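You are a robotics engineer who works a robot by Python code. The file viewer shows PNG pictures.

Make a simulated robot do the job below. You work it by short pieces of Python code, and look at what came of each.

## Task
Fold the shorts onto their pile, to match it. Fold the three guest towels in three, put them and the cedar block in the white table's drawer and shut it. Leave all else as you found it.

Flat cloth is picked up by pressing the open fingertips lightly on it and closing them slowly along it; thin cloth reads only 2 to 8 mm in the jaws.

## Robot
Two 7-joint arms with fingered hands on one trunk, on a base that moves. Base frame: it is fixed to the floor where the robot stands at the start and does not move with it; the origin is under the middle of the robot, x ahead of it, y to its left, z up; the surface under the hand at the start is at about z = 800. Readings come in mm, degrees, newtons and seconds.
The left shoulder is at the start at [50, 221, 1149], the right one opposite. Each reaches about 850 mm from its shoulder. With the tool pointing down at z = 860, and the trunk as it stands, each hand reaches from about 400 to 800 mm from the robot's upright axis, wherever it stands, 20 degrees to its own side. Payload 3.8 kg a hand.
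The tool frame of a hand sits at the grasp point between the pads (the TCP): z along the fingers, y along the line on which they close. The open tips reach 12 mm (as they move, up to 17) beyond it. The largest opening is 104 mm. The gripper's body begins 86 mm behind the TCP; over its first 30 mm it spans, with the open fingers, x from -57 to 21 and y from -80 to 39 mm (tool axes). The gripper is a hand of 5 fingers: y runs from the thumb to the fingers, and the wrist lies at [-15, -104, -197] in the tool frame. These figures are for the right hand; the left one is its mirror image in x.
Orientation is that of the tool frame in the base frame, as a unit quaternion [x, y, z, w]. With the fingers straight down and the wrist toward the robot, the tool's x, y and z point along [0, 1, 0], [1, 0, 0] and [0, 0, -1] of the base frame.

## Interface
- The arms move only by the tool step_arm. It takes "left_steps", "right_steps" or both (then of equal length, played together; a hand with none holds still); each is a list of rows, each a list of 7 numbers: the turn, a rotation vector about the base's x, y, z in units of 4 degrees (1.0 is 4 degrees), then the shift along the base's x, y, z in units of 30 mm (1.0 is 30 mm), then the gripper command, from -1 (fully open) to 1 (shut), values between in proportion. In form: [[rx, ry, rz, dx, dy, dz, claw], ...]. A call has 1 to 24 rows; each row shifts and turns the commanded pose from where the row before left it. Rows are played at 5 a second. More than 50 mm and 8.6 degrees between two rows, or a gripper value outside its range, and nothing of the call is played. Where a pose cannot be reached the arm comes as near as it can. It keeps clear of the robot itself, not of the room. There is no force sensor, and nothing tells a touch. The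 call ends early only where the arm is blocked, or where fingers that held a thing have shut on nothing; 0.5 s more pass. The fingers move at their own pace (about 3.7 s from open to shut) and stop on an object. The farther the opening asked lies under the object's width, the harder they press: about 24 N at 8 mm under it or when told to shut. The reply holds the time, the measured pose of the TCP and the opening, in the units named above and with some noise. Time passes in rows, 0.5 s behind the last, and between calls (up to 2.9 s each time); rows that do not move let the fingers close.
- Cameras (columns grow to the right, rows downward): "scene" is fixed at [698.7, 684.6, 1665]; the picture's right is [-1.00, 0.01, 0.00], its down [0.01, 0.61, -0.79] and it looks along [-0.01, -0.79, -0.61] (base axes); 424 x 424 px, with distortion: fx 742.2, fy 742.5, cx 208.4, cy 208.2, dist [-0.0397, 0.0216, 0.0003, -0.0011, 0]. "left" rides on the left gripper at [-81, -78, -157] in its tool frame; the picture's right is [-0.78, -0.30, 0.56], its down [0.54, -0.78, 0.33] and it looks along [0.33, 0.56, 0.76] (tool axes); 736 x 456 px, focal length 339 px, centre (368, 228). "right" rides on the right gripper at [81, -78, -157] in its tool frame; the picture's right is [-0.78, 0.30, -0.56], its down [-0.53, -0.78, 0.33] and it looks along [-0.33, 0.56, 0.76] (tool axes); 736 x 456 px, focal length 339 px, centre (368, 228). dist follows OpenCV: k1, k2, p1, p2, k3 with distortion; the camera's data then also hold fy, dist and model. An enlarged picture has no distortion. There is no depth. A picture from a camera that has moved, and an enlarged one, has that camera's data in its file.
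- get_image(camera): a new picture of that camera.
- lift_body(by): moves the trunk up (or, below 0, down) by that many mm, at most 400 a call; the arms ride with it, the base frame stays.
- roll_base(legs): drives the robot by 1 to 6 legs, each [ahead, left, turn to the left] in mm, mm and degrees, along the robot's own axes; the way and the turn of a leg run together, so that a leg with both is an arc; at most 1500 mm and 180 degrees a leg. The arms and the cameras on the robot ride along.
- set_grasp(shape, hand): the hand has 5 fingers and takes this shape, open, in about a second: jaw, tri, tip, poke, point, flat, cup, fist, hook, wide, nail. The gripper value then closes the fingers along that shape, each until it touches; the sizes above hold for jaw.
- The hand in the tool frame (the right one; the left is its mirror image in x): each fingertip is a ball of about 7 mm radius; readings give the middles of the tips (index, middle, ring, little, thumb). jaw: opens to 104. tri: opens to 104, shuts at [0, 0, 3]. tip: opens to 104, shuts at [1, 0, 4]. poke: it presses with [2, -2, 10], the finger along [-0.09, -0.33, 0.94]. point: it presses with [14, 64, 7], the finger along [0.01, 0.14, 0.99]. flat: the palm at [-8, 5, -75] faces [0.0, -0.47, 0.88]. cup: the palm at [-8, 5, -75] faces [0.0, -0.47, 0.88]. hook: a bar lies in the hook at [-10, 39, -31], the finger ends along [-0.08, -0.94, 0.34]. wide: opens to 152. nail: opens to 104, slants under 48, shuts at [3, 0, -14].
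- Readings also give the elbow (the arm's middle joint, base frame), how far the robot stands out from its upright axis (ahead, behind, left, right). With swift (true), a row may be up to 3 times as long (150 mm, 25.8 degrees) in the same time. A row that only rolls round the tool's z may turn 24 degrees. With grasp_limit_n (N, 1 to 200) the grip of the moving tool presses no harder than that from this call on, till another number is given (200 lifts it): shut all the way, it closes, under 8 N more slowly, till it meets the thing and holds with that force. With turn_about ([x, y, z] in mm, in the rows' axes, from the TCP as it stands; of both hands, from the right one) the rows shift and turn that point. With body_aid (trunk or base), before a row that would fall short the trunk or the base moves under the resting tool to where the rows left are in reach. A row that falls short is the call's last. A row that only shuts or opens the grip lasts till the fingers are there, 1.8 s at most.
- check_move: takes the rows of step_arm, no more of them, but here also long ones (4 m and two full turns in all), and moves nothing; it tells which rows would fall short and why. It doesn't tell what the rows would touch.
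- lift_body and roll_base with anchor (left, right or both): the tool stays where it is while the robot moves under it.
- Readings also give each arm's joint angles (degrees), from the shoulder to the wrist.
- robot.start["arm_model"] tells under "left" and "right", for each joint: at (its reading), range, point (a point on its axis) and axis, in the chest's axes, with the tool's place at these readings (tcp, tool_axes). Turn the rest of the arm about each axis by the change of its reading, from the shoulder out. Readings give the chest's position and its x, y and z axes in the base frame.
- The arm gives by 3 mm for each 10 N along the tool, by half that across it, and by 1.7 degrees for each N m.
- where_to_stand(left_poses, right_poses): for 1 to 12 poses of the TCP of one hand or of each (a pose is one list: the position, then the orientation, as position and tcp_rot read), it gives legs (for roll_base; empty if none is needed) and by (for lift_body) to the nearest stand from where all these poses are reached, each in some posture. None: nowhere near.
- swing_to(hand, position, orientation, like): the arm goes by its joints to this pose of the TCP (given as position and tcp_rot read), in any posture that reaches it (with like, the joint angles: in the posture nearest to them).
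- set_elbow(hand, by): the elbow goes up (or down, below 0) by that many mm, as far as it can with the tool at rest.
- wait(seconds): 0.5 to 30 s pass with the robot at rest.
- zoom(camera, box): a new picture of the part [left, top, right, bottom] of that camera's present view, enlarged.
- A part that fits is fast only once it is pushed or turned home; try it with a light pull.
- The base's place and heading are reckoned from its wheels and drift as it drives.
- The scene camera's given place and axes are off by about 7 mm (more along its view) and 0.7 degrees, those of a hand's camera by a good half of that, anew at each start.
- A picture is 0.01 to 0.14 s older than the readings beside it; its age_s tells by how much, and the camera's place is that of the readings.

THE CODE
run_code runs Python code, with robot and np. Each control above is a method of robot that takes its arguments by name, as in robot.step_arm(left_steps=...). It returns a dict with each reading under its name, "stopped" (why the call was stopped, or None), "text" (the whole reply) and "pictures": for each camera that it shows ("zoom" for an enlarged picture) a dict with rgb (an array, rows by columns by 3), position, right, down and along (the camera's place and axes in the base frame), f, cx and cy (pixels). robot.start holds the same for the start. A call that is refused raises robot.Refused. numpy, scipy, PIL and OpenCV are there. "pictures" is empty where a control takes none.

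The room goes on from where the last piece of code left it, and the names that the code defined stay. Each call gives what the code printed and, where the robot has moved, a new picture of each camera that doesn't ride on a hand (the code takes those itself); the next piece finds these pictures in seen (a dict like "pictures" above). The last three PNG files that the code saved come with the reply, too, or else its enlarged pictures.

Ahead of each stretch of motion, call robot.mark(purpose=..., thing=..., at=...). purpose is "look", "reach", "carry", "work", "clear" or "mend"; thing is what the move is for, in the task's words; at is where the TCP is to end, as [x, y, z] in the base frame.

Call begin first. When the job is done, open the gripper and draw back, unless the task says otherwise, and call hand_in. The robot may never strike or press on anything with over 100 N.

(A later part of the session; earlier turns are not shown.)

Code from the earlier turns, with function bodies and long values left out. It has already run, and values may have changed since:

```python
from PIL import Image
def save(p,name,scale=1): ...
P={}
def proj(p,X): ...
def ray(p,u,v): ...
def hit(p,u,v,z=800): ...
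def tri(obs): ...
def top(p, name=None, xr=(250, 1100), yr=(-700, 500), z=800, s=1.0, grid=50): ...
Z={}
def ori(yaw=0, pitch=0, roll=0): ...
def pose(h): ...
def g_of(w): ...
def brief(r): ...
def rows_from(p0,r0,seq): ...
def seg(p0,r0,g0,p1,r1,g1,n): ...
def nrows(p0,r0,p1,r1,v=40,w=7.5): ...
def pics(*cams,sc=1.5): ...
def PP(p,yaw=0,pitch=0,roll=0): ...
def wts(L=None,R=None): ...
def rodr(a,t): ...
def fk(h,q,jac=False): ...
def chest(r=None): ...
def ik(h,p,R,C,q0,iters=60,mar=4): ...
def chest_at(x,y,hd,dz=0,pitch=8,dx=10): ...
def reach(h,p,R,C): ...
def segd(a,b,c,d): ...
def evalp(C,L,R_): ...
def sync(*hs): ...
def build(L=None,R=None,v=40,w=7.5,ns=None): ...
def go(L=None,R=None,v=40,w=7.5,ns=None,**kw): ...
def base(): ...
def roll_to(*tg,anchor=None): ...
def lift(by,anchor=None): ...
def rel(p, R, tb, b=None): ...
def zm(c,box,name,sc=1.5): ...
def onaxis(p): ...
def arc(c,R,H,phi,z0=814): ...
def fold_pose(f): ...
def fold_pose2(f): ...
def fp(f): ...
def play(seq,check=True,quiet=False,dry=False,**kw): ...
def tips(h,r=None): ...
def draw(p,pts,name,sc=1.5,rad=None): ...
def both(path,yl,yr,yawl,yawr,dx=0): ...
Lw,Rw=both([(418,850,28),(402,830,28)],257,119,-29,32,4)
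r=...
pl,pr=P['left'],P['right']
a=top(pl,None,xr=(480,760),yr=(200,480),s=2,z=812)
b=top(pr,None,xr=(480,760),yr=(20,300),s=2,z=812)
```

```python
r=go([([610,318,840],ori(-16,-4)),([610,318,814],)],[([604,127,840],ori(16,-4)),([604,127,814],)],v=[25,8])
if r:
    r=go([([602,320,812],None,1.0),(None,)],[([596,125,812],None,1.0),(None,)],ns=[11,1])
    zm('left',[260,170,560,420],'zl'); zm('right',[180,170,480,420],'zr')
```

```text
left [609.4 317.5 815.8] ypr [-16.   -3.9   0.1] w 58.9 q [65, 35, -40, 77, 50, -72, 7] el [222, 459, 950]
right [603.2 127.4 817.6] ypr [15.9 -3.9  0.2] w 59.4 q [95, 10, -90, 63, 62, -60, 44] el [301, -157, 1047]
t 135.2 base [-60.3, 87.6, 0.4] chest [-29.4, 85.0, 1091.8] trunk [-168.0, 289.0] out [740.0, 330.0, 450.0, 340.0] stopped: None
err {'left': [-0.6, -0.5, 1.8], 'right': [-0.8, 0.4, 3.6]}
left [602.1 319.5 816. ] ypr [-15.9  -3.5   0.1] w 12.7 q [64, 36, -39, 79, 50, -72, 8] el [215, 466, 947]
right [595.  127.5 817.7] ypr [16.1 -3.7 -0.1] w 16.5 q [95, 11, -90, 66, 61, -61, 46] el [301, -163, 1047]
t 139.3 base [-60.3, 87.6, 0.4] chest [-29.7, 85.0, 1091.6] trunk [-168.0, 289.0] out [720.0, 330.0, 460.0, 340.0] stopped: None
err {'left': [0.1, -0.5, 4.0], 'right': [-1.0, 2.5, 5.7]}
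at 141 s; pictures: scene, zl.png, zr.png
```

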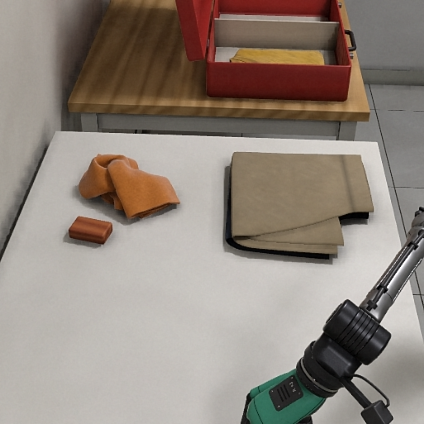

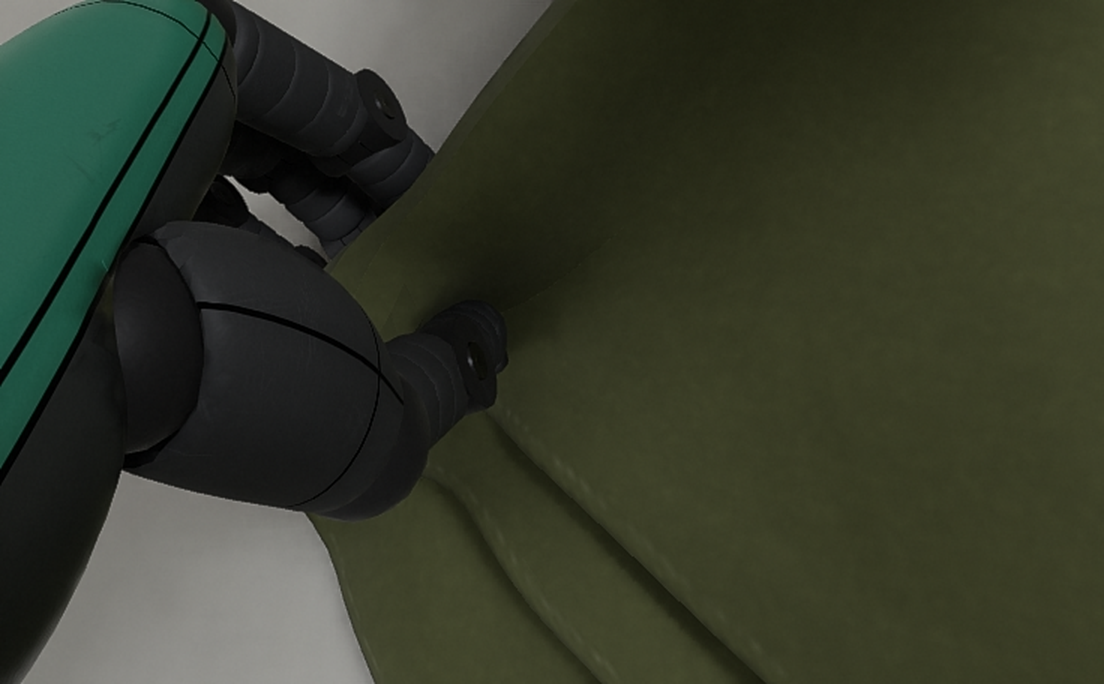

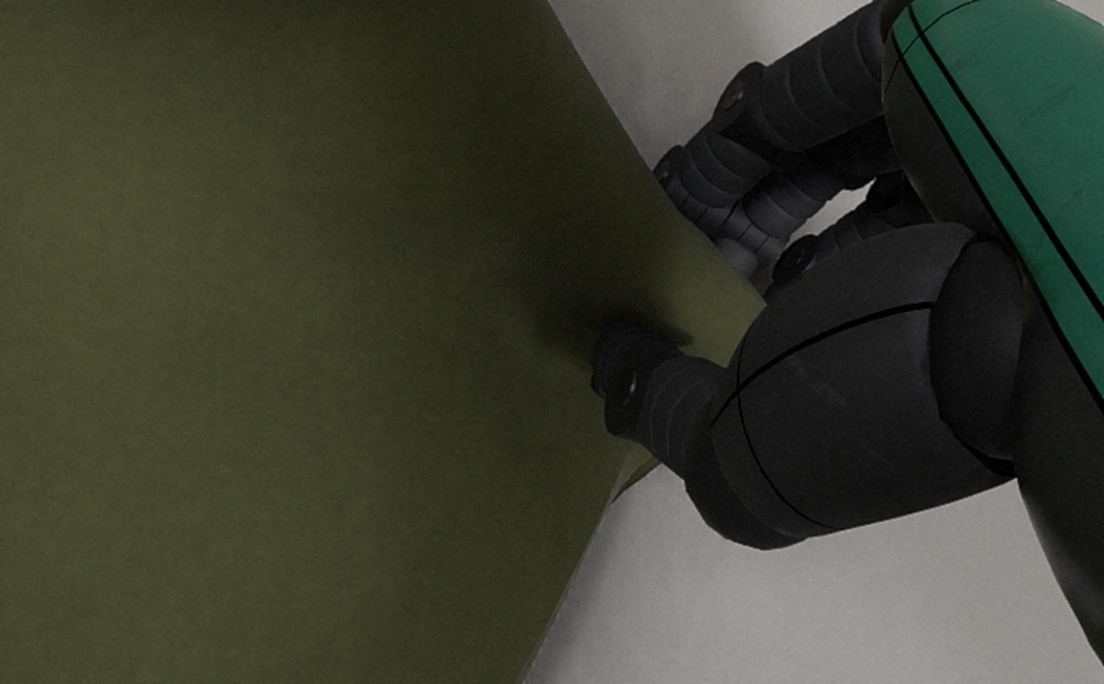

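```python
robot.mark(purpose='carry',thing='shorts',at=[600,-470,850])
r=go([([596,320,845],),([560,320,925],),([500,320,1020],),([470,320,1105],ori(-16,0))],[([591,125,845],),([557,125,925],),([500,125,1020],),([470,125,1105],ori(16,0))],v=[12,25,30,30])
pics('left','right')
```

```text
left [ 469.8  320.2 1104.2] ypr [-16.    0.1   0.1] w 11.6 q [90, 50, -34, 104, 72, -104, 24] el [210, 520, 1063]
right [ 468.9  125.7 1104.3] ypr [16.1 -0.   0. ] w 14.0 q [120, 20, -74, 92, 76, -91, 55] el [280, -207, 1176]
t 145.0 base [-60.4, 87.6, 0.4] chest [-28.1, 85.4, 1090.6] trunk [-168.0, 289.0] out [590.0, 330.0, 520.0, 360.0] stopped: None
err {'left': [-0.2, 0.2, -0.8], 'right': [-1.1, 0.7, -0.7]}
at 146 s; pictures: scene, left.png, right.png
```

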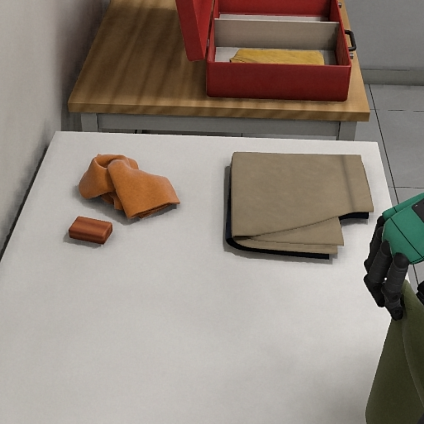

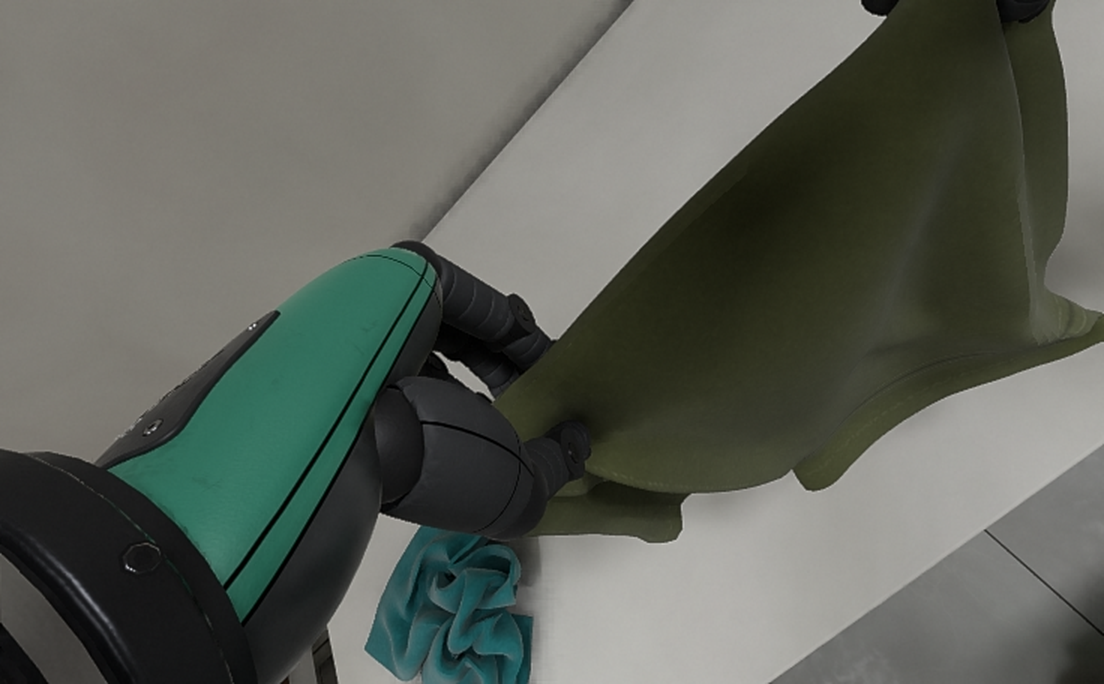

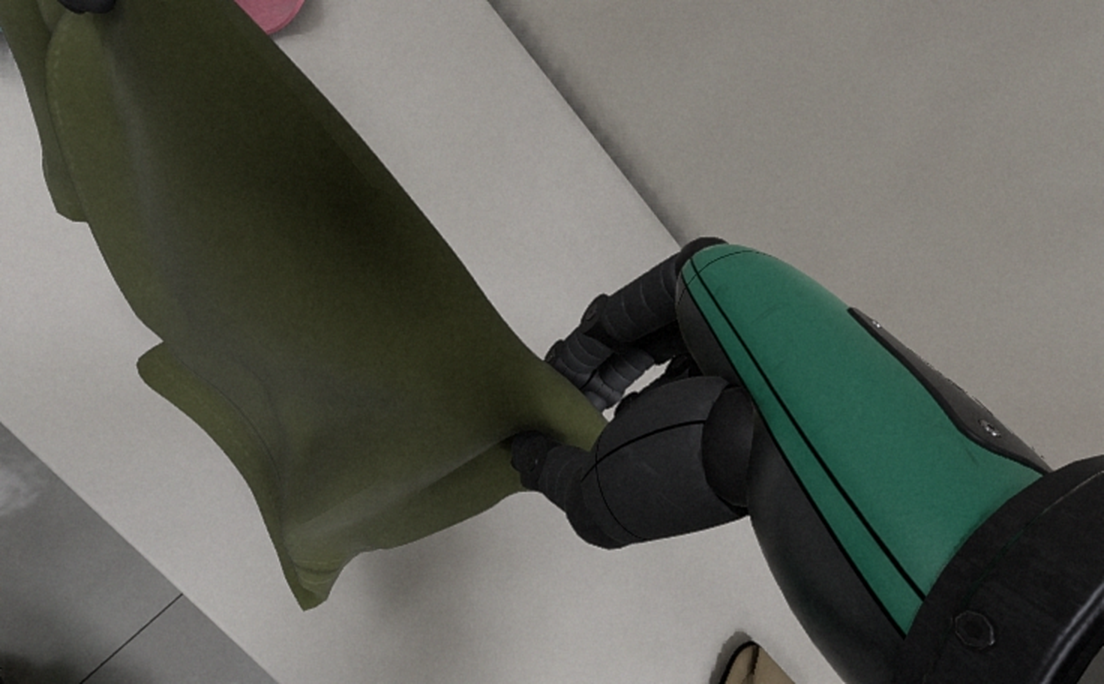

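```python
roll_to((-75,-597,-2))
pics('left','right'); zm('scene',[180,0,424,290],'zs')
```

```text
left [ 461.3 -362.1 1104. ] ypr [-16.5  -0.    0. ] w 11.4 q [90, 50, -34, 104, 72, -104, 24] el [203, -161, 1063]
right [ 459.5 -556.3 1104.9] ypr [15.6 -0.2  0. ] w 10.3 q [120, 20, -74, 91, 76, -91, 55] el [267, -889, 1176]
t 152.6 base [-73.9, -592.4, -0.1] chest [-38.1, -592.8, 1090.7] trunk [-167.0, 289.0] out [590.0, 330.0, 520.0, 360.0] stopped: None
at 154 s; pictures: scene, left.png, right.png, zs.png
```

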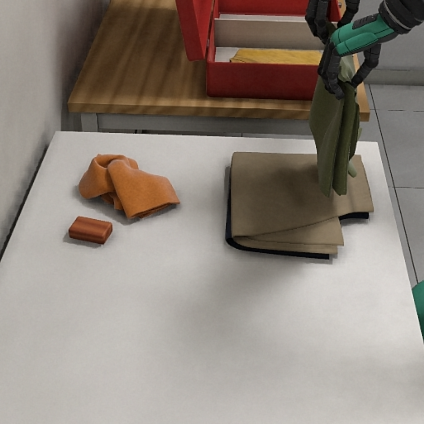

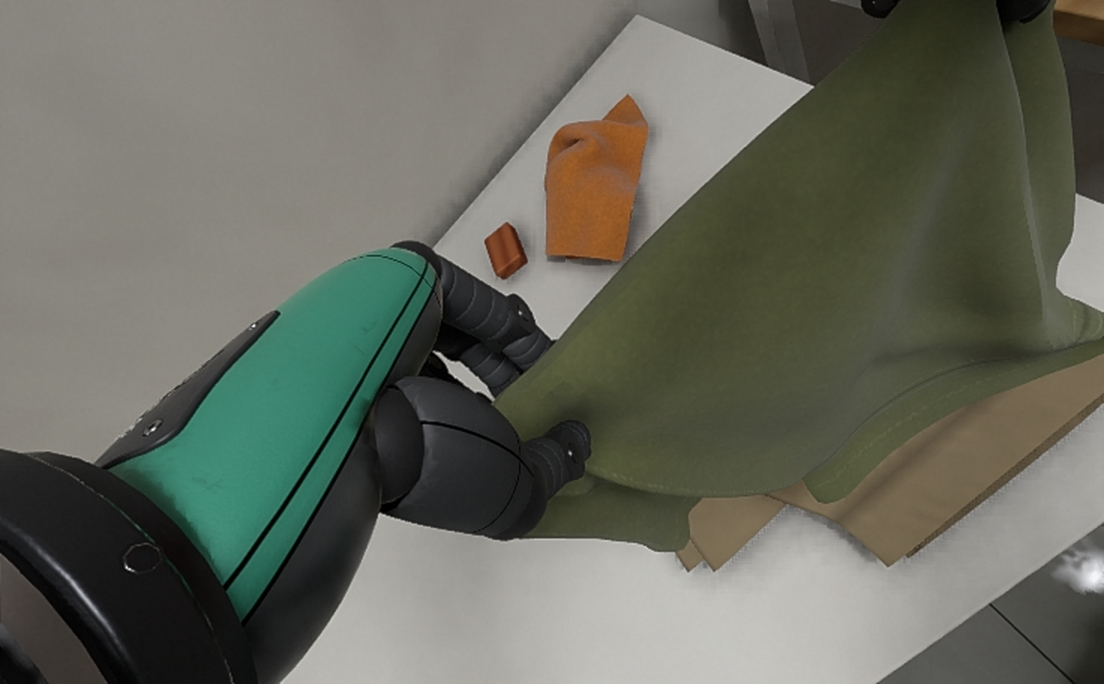

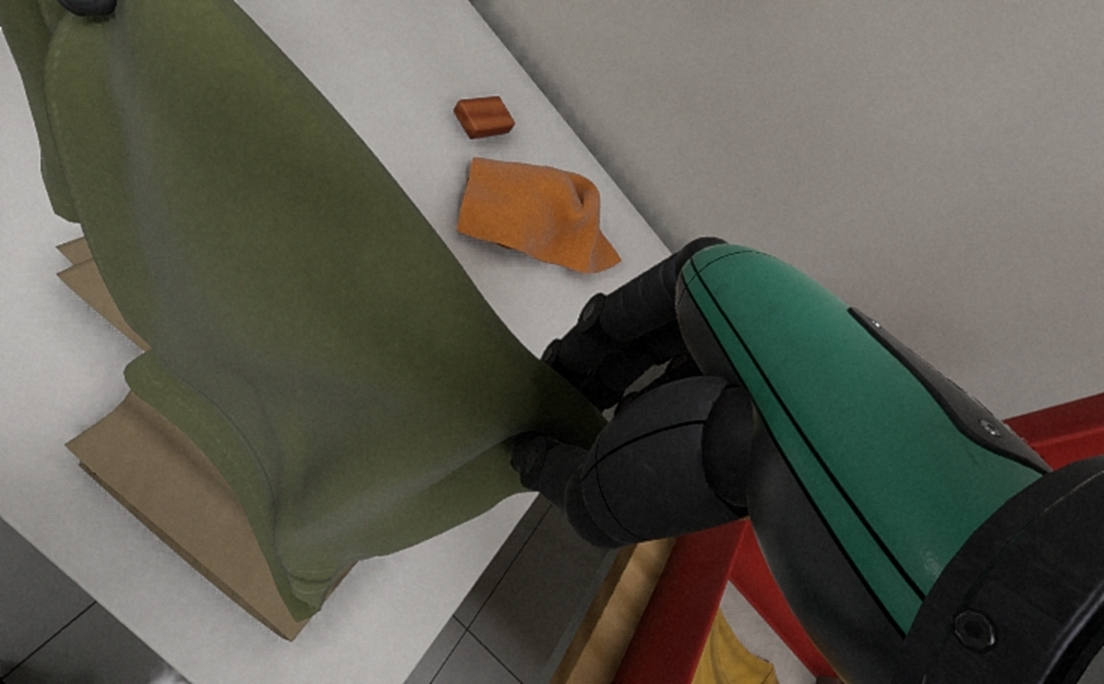

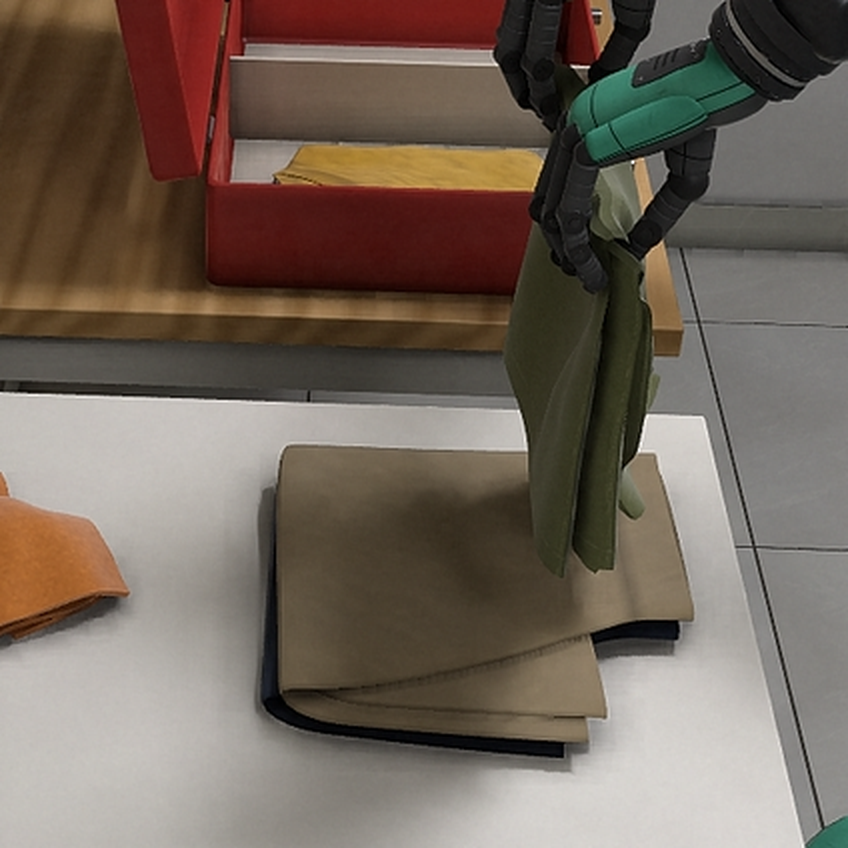

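```python
pl,pr=P['left'],P['right']; zs=Z['zs']
print('L',hit(pl,890/1.5,566/1.5,820).round(0),hit(pl,715/1.5,571/1.5,822).round(0))
print('R',hit(pr,65/1.5,444/1.5,820).round(0),hit(pr,56/1.5,273/1.5,822).round(0),hit(pr,293/1.5,640/1.5,818).round(0))
print('tri waist',tri([(pl,890/1.5,566/1.5),(pr,65/1.5,444/1.5)]))
print('green waist side',tri([(pl,822/1.5,500/1.5),(pr,128/1.5,380/1.5)]),tri([(pl,822/1.5,500/1.5),(zs,637/2,518/2)]))
print('green hem',tri([(pl,678/1.5,551/1.5),(zs,600/2,571/2)]))
for z in [850,870,890]: print(z,hit(pr,305/1.5,617/1.5,z).round(0))
print('block',hit(pl,503/1.5,278/1.5,803).round(0),hit(pr,470/1.5,138/1.5,803).round(0))
```

```text
L [ 375. -403.  820.] [ 444. -307.  822.]
R [ 372. -396.  820.] [ 441. -299.  822.] [ 369. -593.  818.]
tri waist (array([ 372.36899707, -404.89082606,  857.67595131]), [np.float64(1.3965932109863786), np.float64(1.396593210986445)])
green waist side (array([ 412.61118447, -408.06445737,  913.58130541]), [np.float64(3.809222650527995), np.float64(3.809222650528032)]) (array([ 421.16464521, -407.79107756,  895.55387161]), [np.float64(2.0896375475898115), np.float64(2.089637547589694)])
green hem (array([ 455.79073476, -321.86974089,  916.95894718]), [np.float64(6.128535253177672), np.float64(6.128535253177696)])
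850 [ 382. -582.  850.]
870 [ 381. -578.  870.]
890 [ 380. -574.  890.]
block [ 879. -328.  803.] [ 865. -357.  803.]
at 154 s; pictures: none, as the robot has not moved
```

```python
path=[(432,-556,1085,0),(428,-556,1028,-3),(472,-559,985,-8),(540,-562,918,-15)]
Lw=[([x+4,y+194,z],ori(-18,pt)) for x,y,z,pt in path]; Rw=[([x-4,y,z],ori(14,pt)) for x,y,z,pt in path]
fin=lambda pt:([([606,-372,852],ori(-18,pt))],[([598,-566,852],ori(14,pt))])
if go(Lw+fin(-22)[0],Rw+fin(-22)[1],v=20,dry=True):
    r=go(Lw,Rw,v=20)
    pics('left','right'); zm('scene',[190,60,410,280],'zs')
```

```text
CHECK n=19 ['every row is in reach']
left [ 544.8 -370.3  917.5] ypr [-18.2 -15.3  -0.2] w 9.5 q [80, 40, -46, 83, 62, -94, 12] el [231, -205, 1008]
right [ 536.3 -563.4  917.3] ypr [ 14.2 -14.9   0.1] w 10.0 q [105, 12, -84, 70, 75, -81, 44] el [291, -850, 1096]
t 157.5 base [-73.8, -592.7, -0.1] chest [-37.6, -594.0, 1090.0] trunk [-167.0, 289.0] out [680.0, 330.0, 470.0, 350.0] stopped: None
err {'left': [0.8, -2.3, -0.5], 'right': [0.3, -1.4, -0.7]}
at 158 s; pictures: scene, left.png, right.png, zs.png
```

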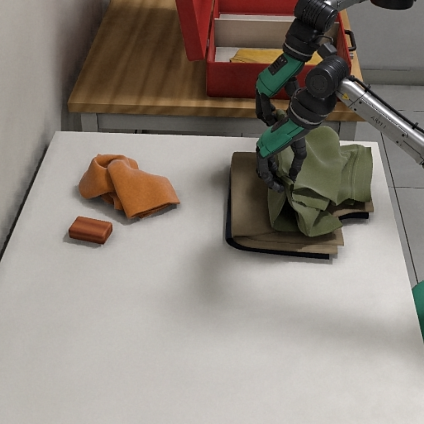

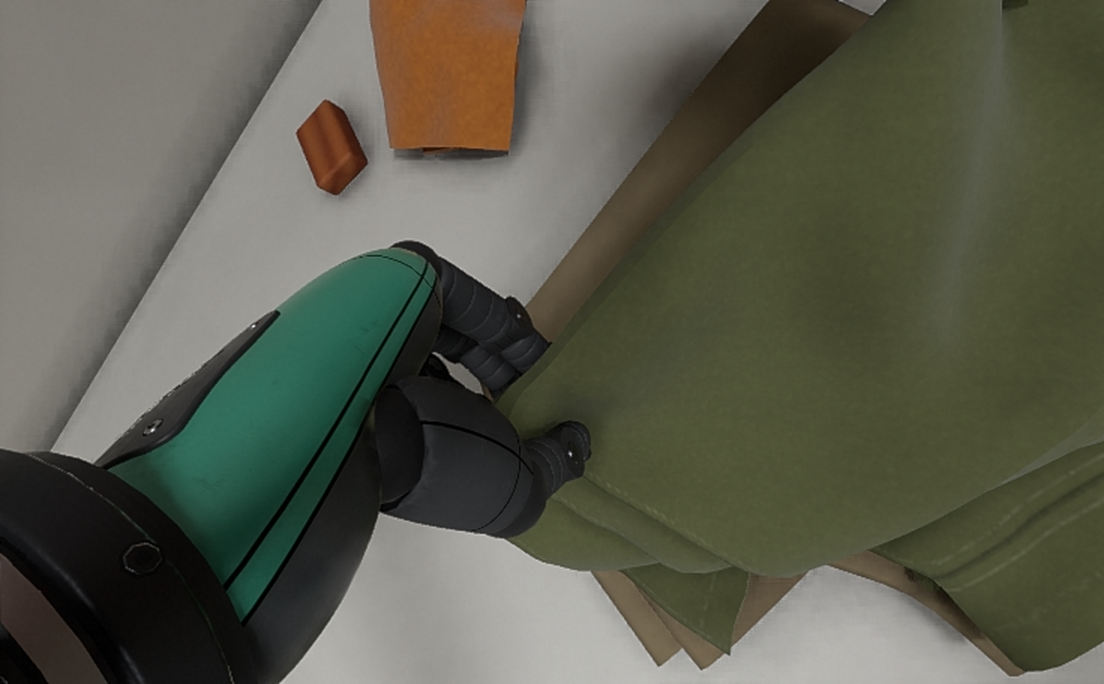

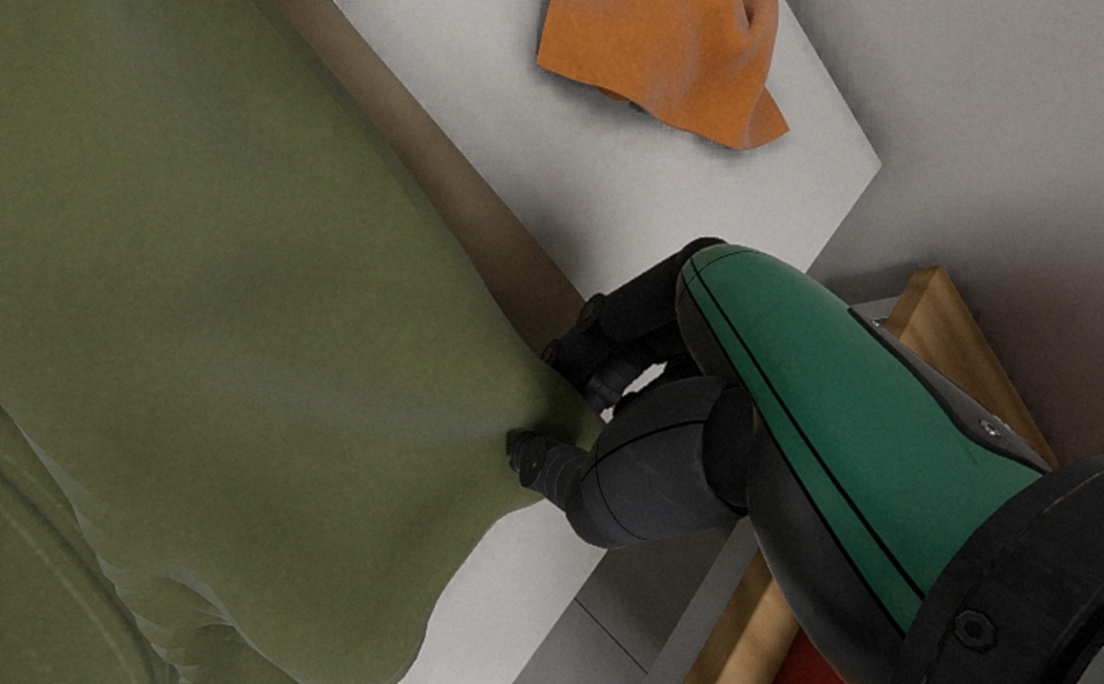

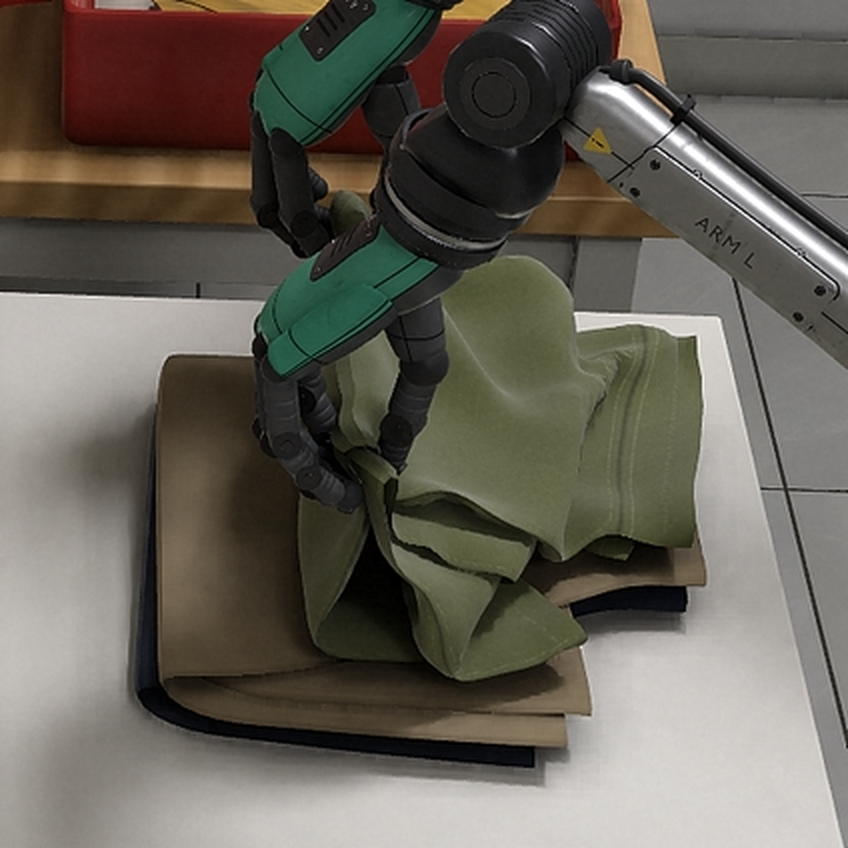

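```python
r=go([([580,-368,895],ori(-18,-18)),([608,-369,868],ori(-18,-22))],[([572,-562,895],ori(14,-18)),([600,-563,868],ori(14,-22))],v=15)
pics('left','right'); zm('scene',[190,80,400,290],'zs')
```

```text
left [ 607.9 -371.7  867.8] ypr [-17.9 -22.2   0. ] w 9.5 q [88, 23, -52, 49, 58, -89, -1] el [275, -281, 1028]
right [ 597.4 -564.3  869.4] ypr [ 14.1 -21.7   0.3] w 10.0 q [102, -14, -82, 14, 78, -77, 15] el [275, -716, 1085]
t 159.7 base [-73.9, -592.7, -0.1] chest [-38.2, -594.3, 1090.2] trunk [-167.0, 289.0] out [750.0, 330.0, 390.0, 350.0] stopped: None
err {'left': [-0.1, -2.7, -0.2], 'right': [-2.6, -1.3, 1.4]}
at 160 s; pictures: scene, left.png, right.png, zs.png
```

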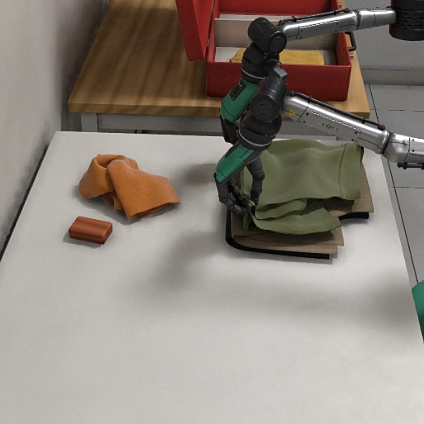

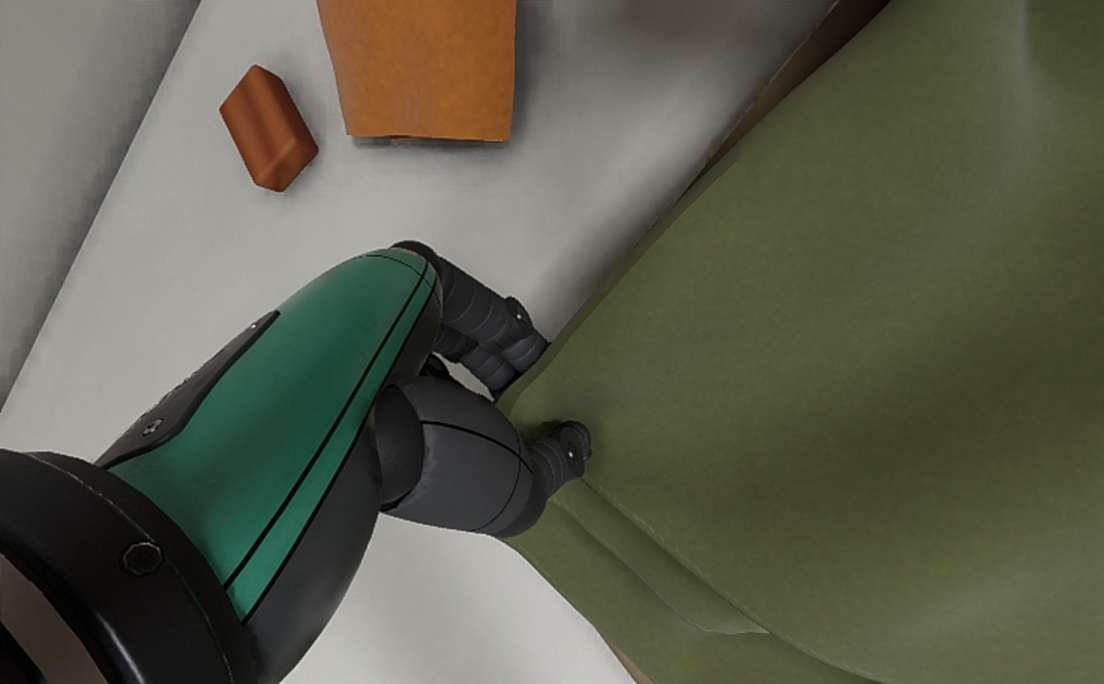

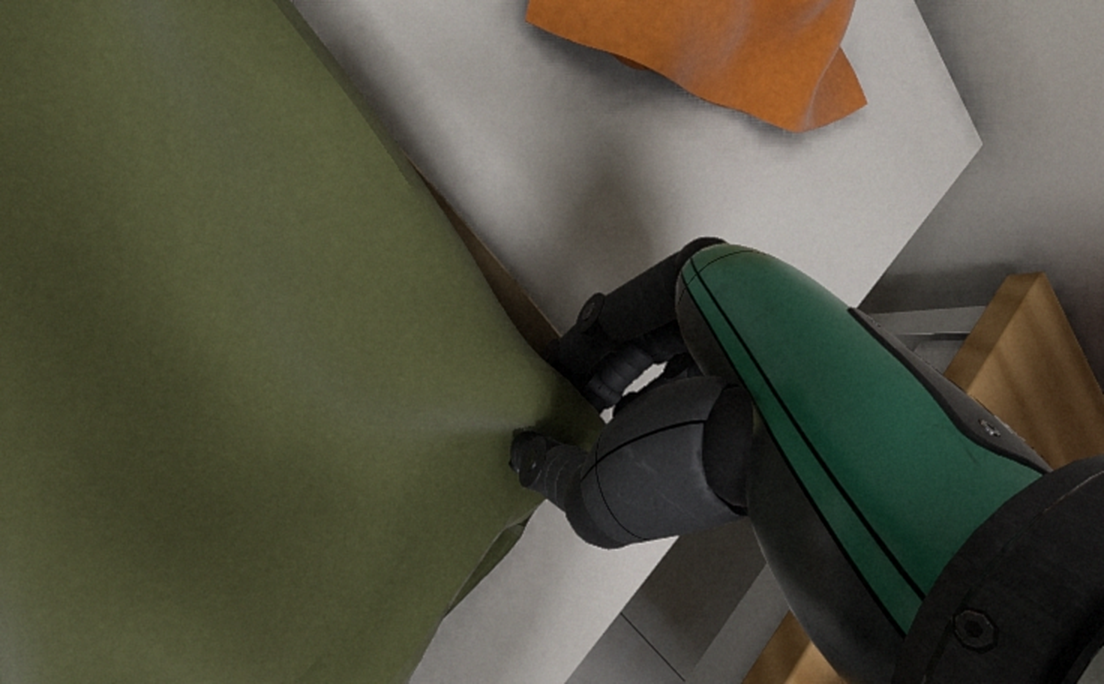

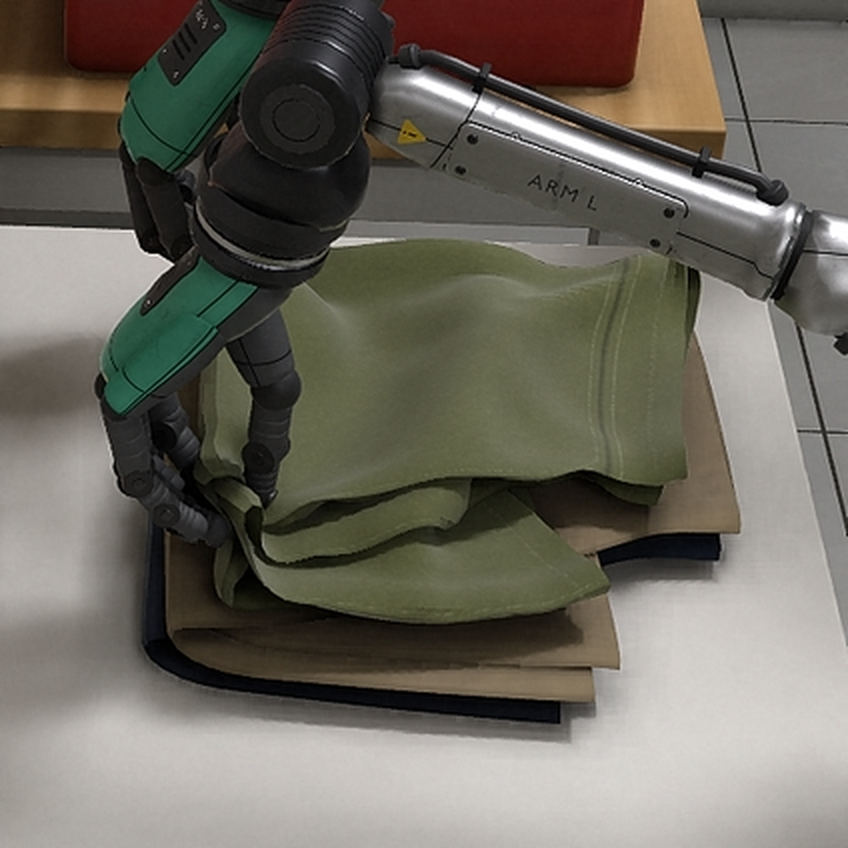

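```python
zm('scene',[225,165,365,265],'zs')
```

```text
at 160 s; pictures: zs.png
```

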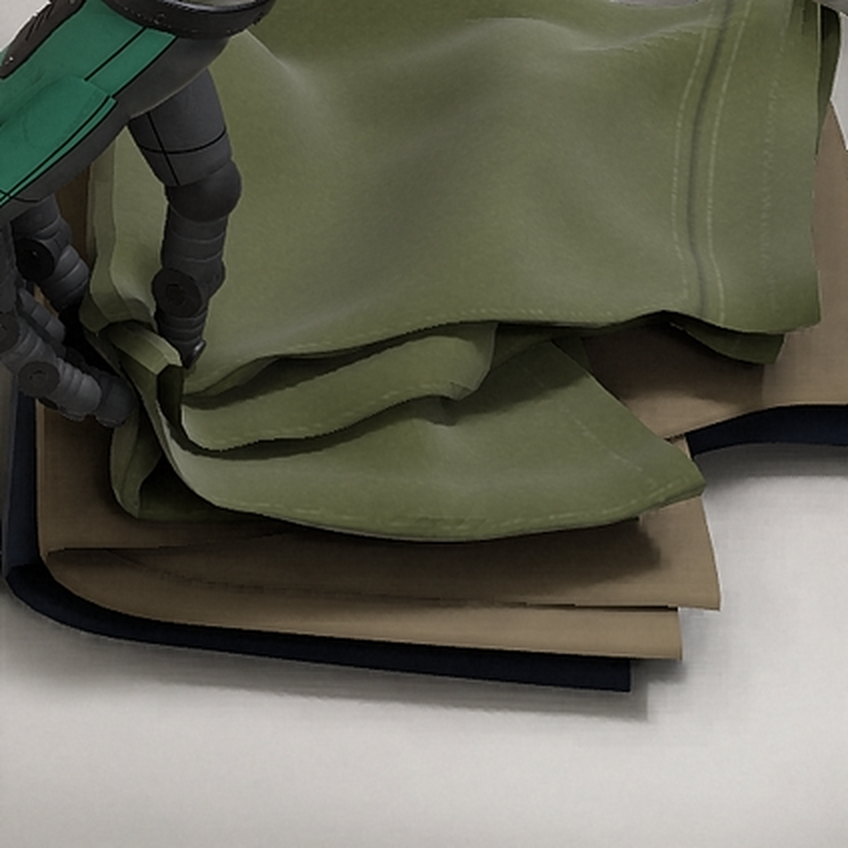

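```python
zs=Z['zs']
for n,a,z in [('g waist',(820,328),838),('g hem',(703,492),836),('g hem low',(637,520),828),('p hem',(720,608),822),('p fold',(48,552),830)]: print(n,hit(zs,a[0]/2,a[1]/2,z).round(0))
pr=P['right']
for a in [(520,535),(440,620),(410,680)]: print(hit(pr,a[0]/1.5,a[1]/1.5,840).round(0))
path=[(560,-558,935,-14),(470,-548,1030,-3),(385,-540,1085,5),(362,-538,1062,8),(385,-540,1022,5),(445,-543,995,0),(525,-548,930,-12),(604,-553,872,-20)]
Lw=[([x+4,y+196,z],ori(-18,pt)) for x,y,z,pt in path]; Rw=[([x-4,y,z],ori(14,pt)) for x,y,z,pt in path]
go(Lw,Rw,v=25,dry=True)
```

```text
g waist [ 403. -419.  838.]
g hem [ 451. -341.  836.]
g hem low [ 470. -338.  828.]
p hem [ 450. -305.  822.]
p fold [ 644. -323.  830.]
[ 565. -597.  840.]
[ 521. -594.  840.]
[ 498. -601.  840.]
CHECK n=31 ['every row is in reach']
at 160 s; pictures: scene
```

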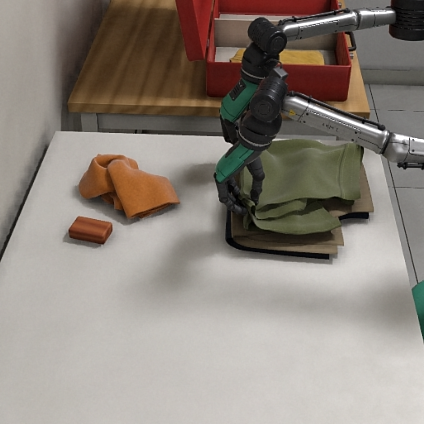

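```python
robot.mark(purpose='mend',thing='shorts',at=[604,-450,870])
path=[(560,-556,935,-14),(470,-545,1030,-3),(385,-537,1085,5),(362,-535,1075,8)]
Lw=[([x+4,y+197,z],ori(-18,pt)) for x,y,z,pt in path]; Rw=[([x-4,y,z],ori(14,pt)) for x,y,z,pt in path]
r=go(Lw,Rw,v=30)
pics('left'); zm('scene',[224,40,424,260],'zs')
```

```text
left [ 366.  -339.7 1075.7] ypr [-17.9   7.9   0.2] w 9.3 q [64, 81, -13, 131, 89, -84, 29] el [61, -86, 1072]
right [ 354.1 -537.3 1075.9] ypr [14.2  8.2 -0. ] w 9.7 q [121, 23, -74, 118, 71, -95, 79] el [262, -903, 1180]
t 162.9 base [-74.0, -592.6, -0.1] chest [-39.1, -594.2, 1090.1] trunk [-167.0, 289.0] out [490.0, 330.0, 580.0, 370.0] stopped: None
err {'left': [0.0, -1.7, 0.7], 'right': [-3.9, -2.3, 0.9]}
at 164 s; pictures: scene, left.png, zs.png
```

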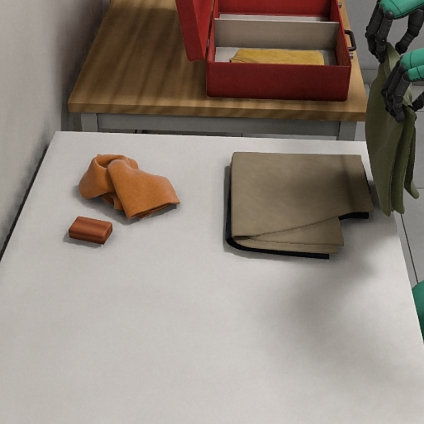

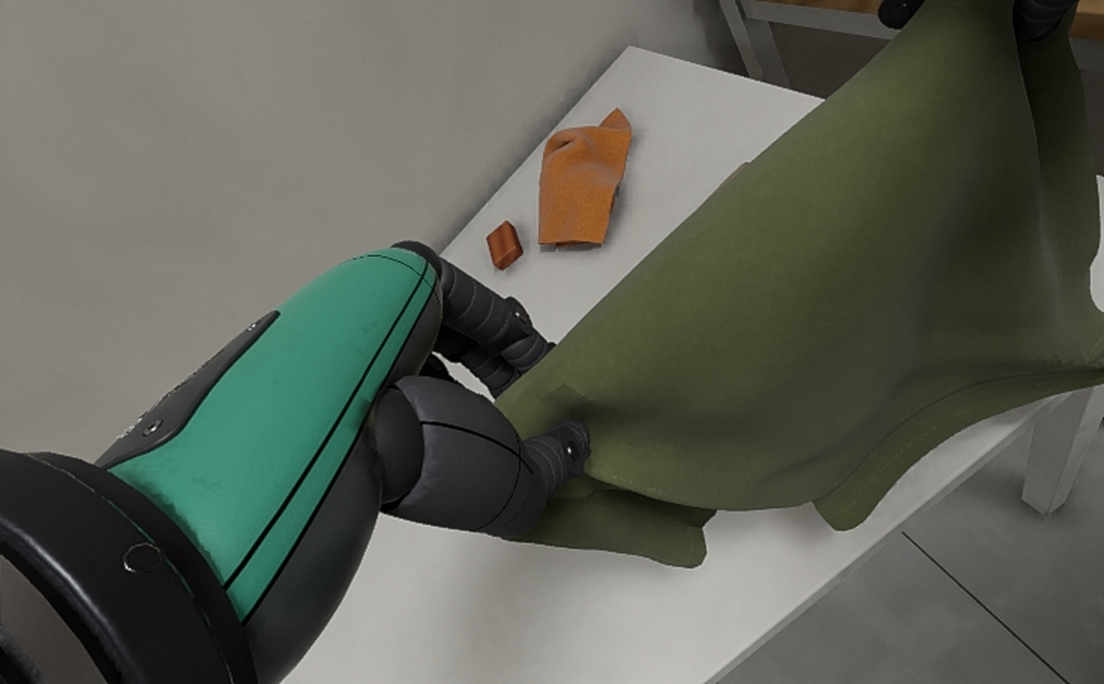

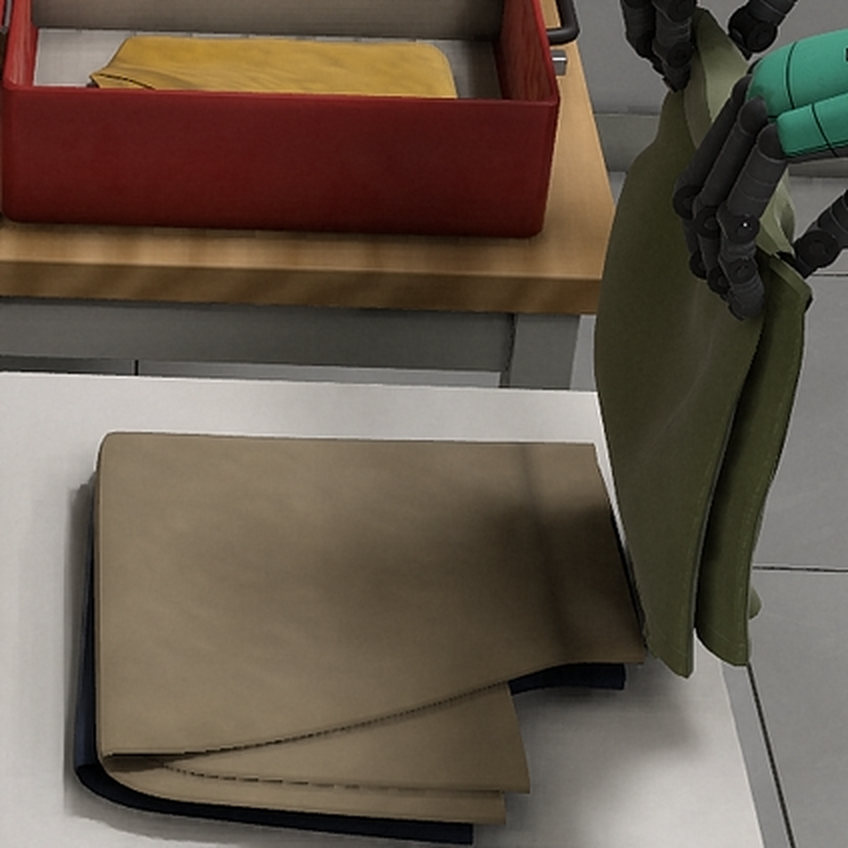

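```python
robot.mark(purpose='carry',thing='shorts',at=[606,-450,862])
path=[(372,-536,1030,6),(402,-537,1008,3),(465,-540,982,-4),(540,-544,922,-13),(606,-548,866,-20)]
Lw=[([x+4,y+197,z],ori(-18,pt)) for x,y,z,pt in path]; Rw=[([x-3,y,z],ori(14,pt)) for x,y,z,pt in path]
r=go(Lw,Rw,v=18)
pics('left'); zm('scene',[205,95,395,285],'zs')
```

```text
left [ 609.8 -354.5  865.7] ypr [-18.  -20.2  -0.1] w 9.2 q [86, 25, -49, 50, 57, -88, -3] el [269, -269, 1022]
right [ 598.9 -549.9  866.7] ypr [ 14.4 -19.9   0.3] w 9.5 q [102, -16, -82, 13, 77, -75, 15] el [272, -707, 1084]
t 169.8 base [-73.9, -592.6, -0.1] chest [-38.6, -594.0, 1090.9] trunk [-167.0, 289.0] out [750.0, 330.0, 400.0, 350.0] stopped: None
err {'left': [-0.2, -3.5, -0.3], 'right': [-4.1, -1.9, 0.7]}
at 170 s; pictures: scene, left.png, zs.png
```

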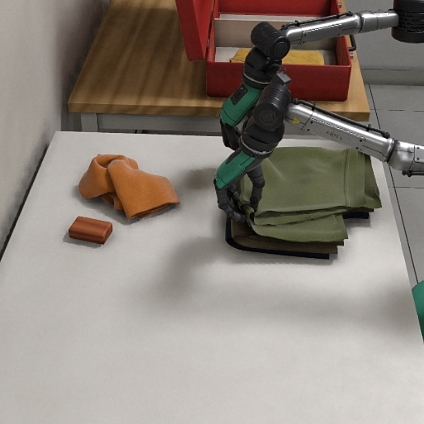

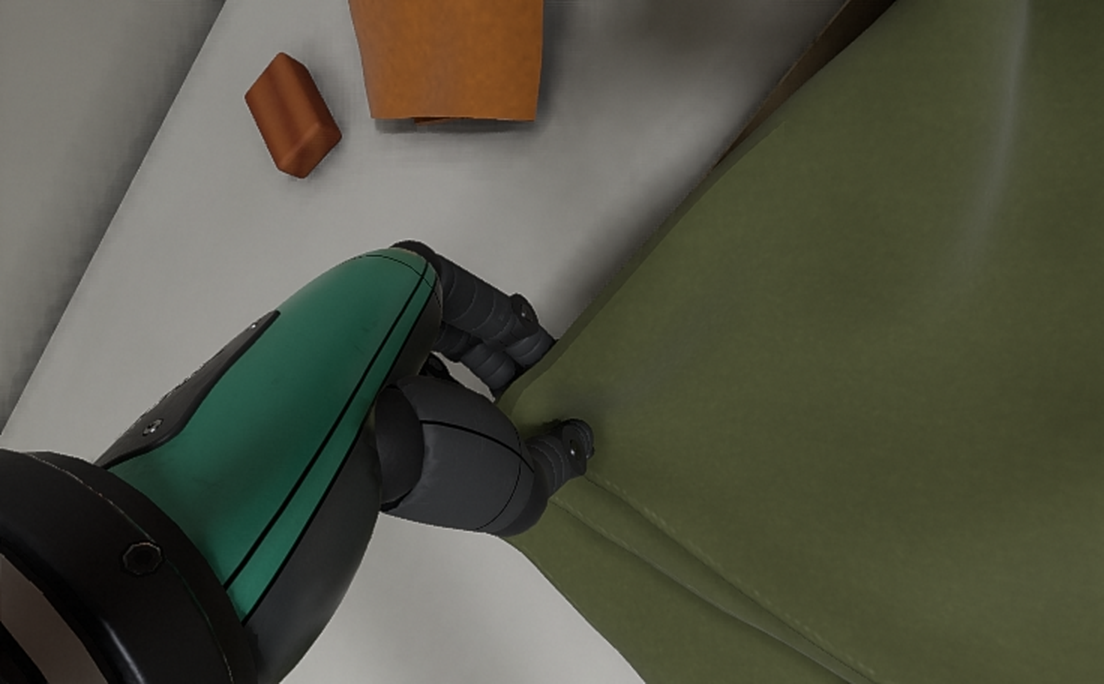

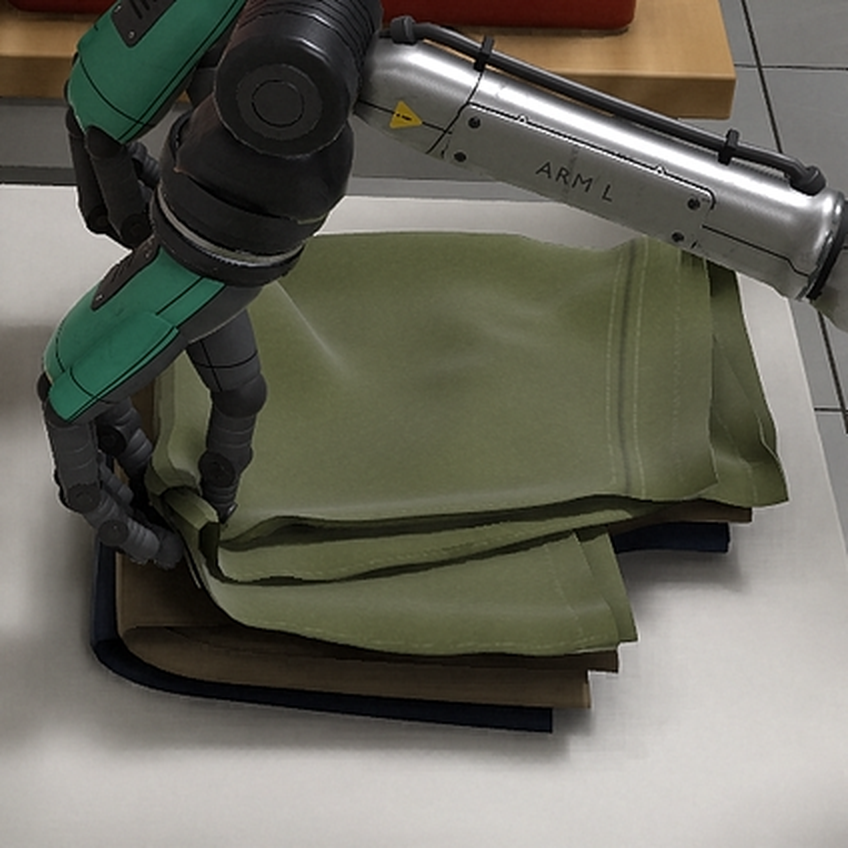

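```python
r=go([([611,-350,851],ori(-18,-18))],[([603,-547,851],ori(14,-16))],v=8,quiet=True)
robot.mark(purpose='clear',thing='shorts',at=[615,-350,950])
if r: r=go([([614,-350,852],ori(-18,-12),g_of(36)),([622,-350,858],ori(-18,-4),g_of(64)),([622,-345,900],ori(-18,0))],[([606,-547,852],ori(14,-10),g_of(36)),([614,-547,858],ori(14,-2),g_of(64)),([614,-550,900],ori(14,2))],v=[8,8,15],ns=[4,4,0])
pics('left','right'); zm('scene',[205,95,395,285],'zs')
```

```text
left [ 621.7 -347.1  900.6] ypr [-18.   -0.    0.2] w 65.3 q [76, 38, -43, 74, 58, -74, 4] el [228, -209, 994]
right [ 612.1 -552.4  900.9] ypr [14.2  2.3 -0.1] w 62.3 q [104, 11, -89, 66, 63, -62, 47] el [291, -843, 1088]
t 174.6 base [-73.9, -592.7, -0.1] chest [-38.3, -594.0, 1090.7] trunk [-167.0, 289.0] out [760.0, 330.0, 460.0, 350.0] stopped: None
err {'left': [-0.3, -2.1, 0.6], 'right': [-1.9, -2.4, 0.9]}
at 175 s; pictures: scene, left.png, right.png, zs.png
```

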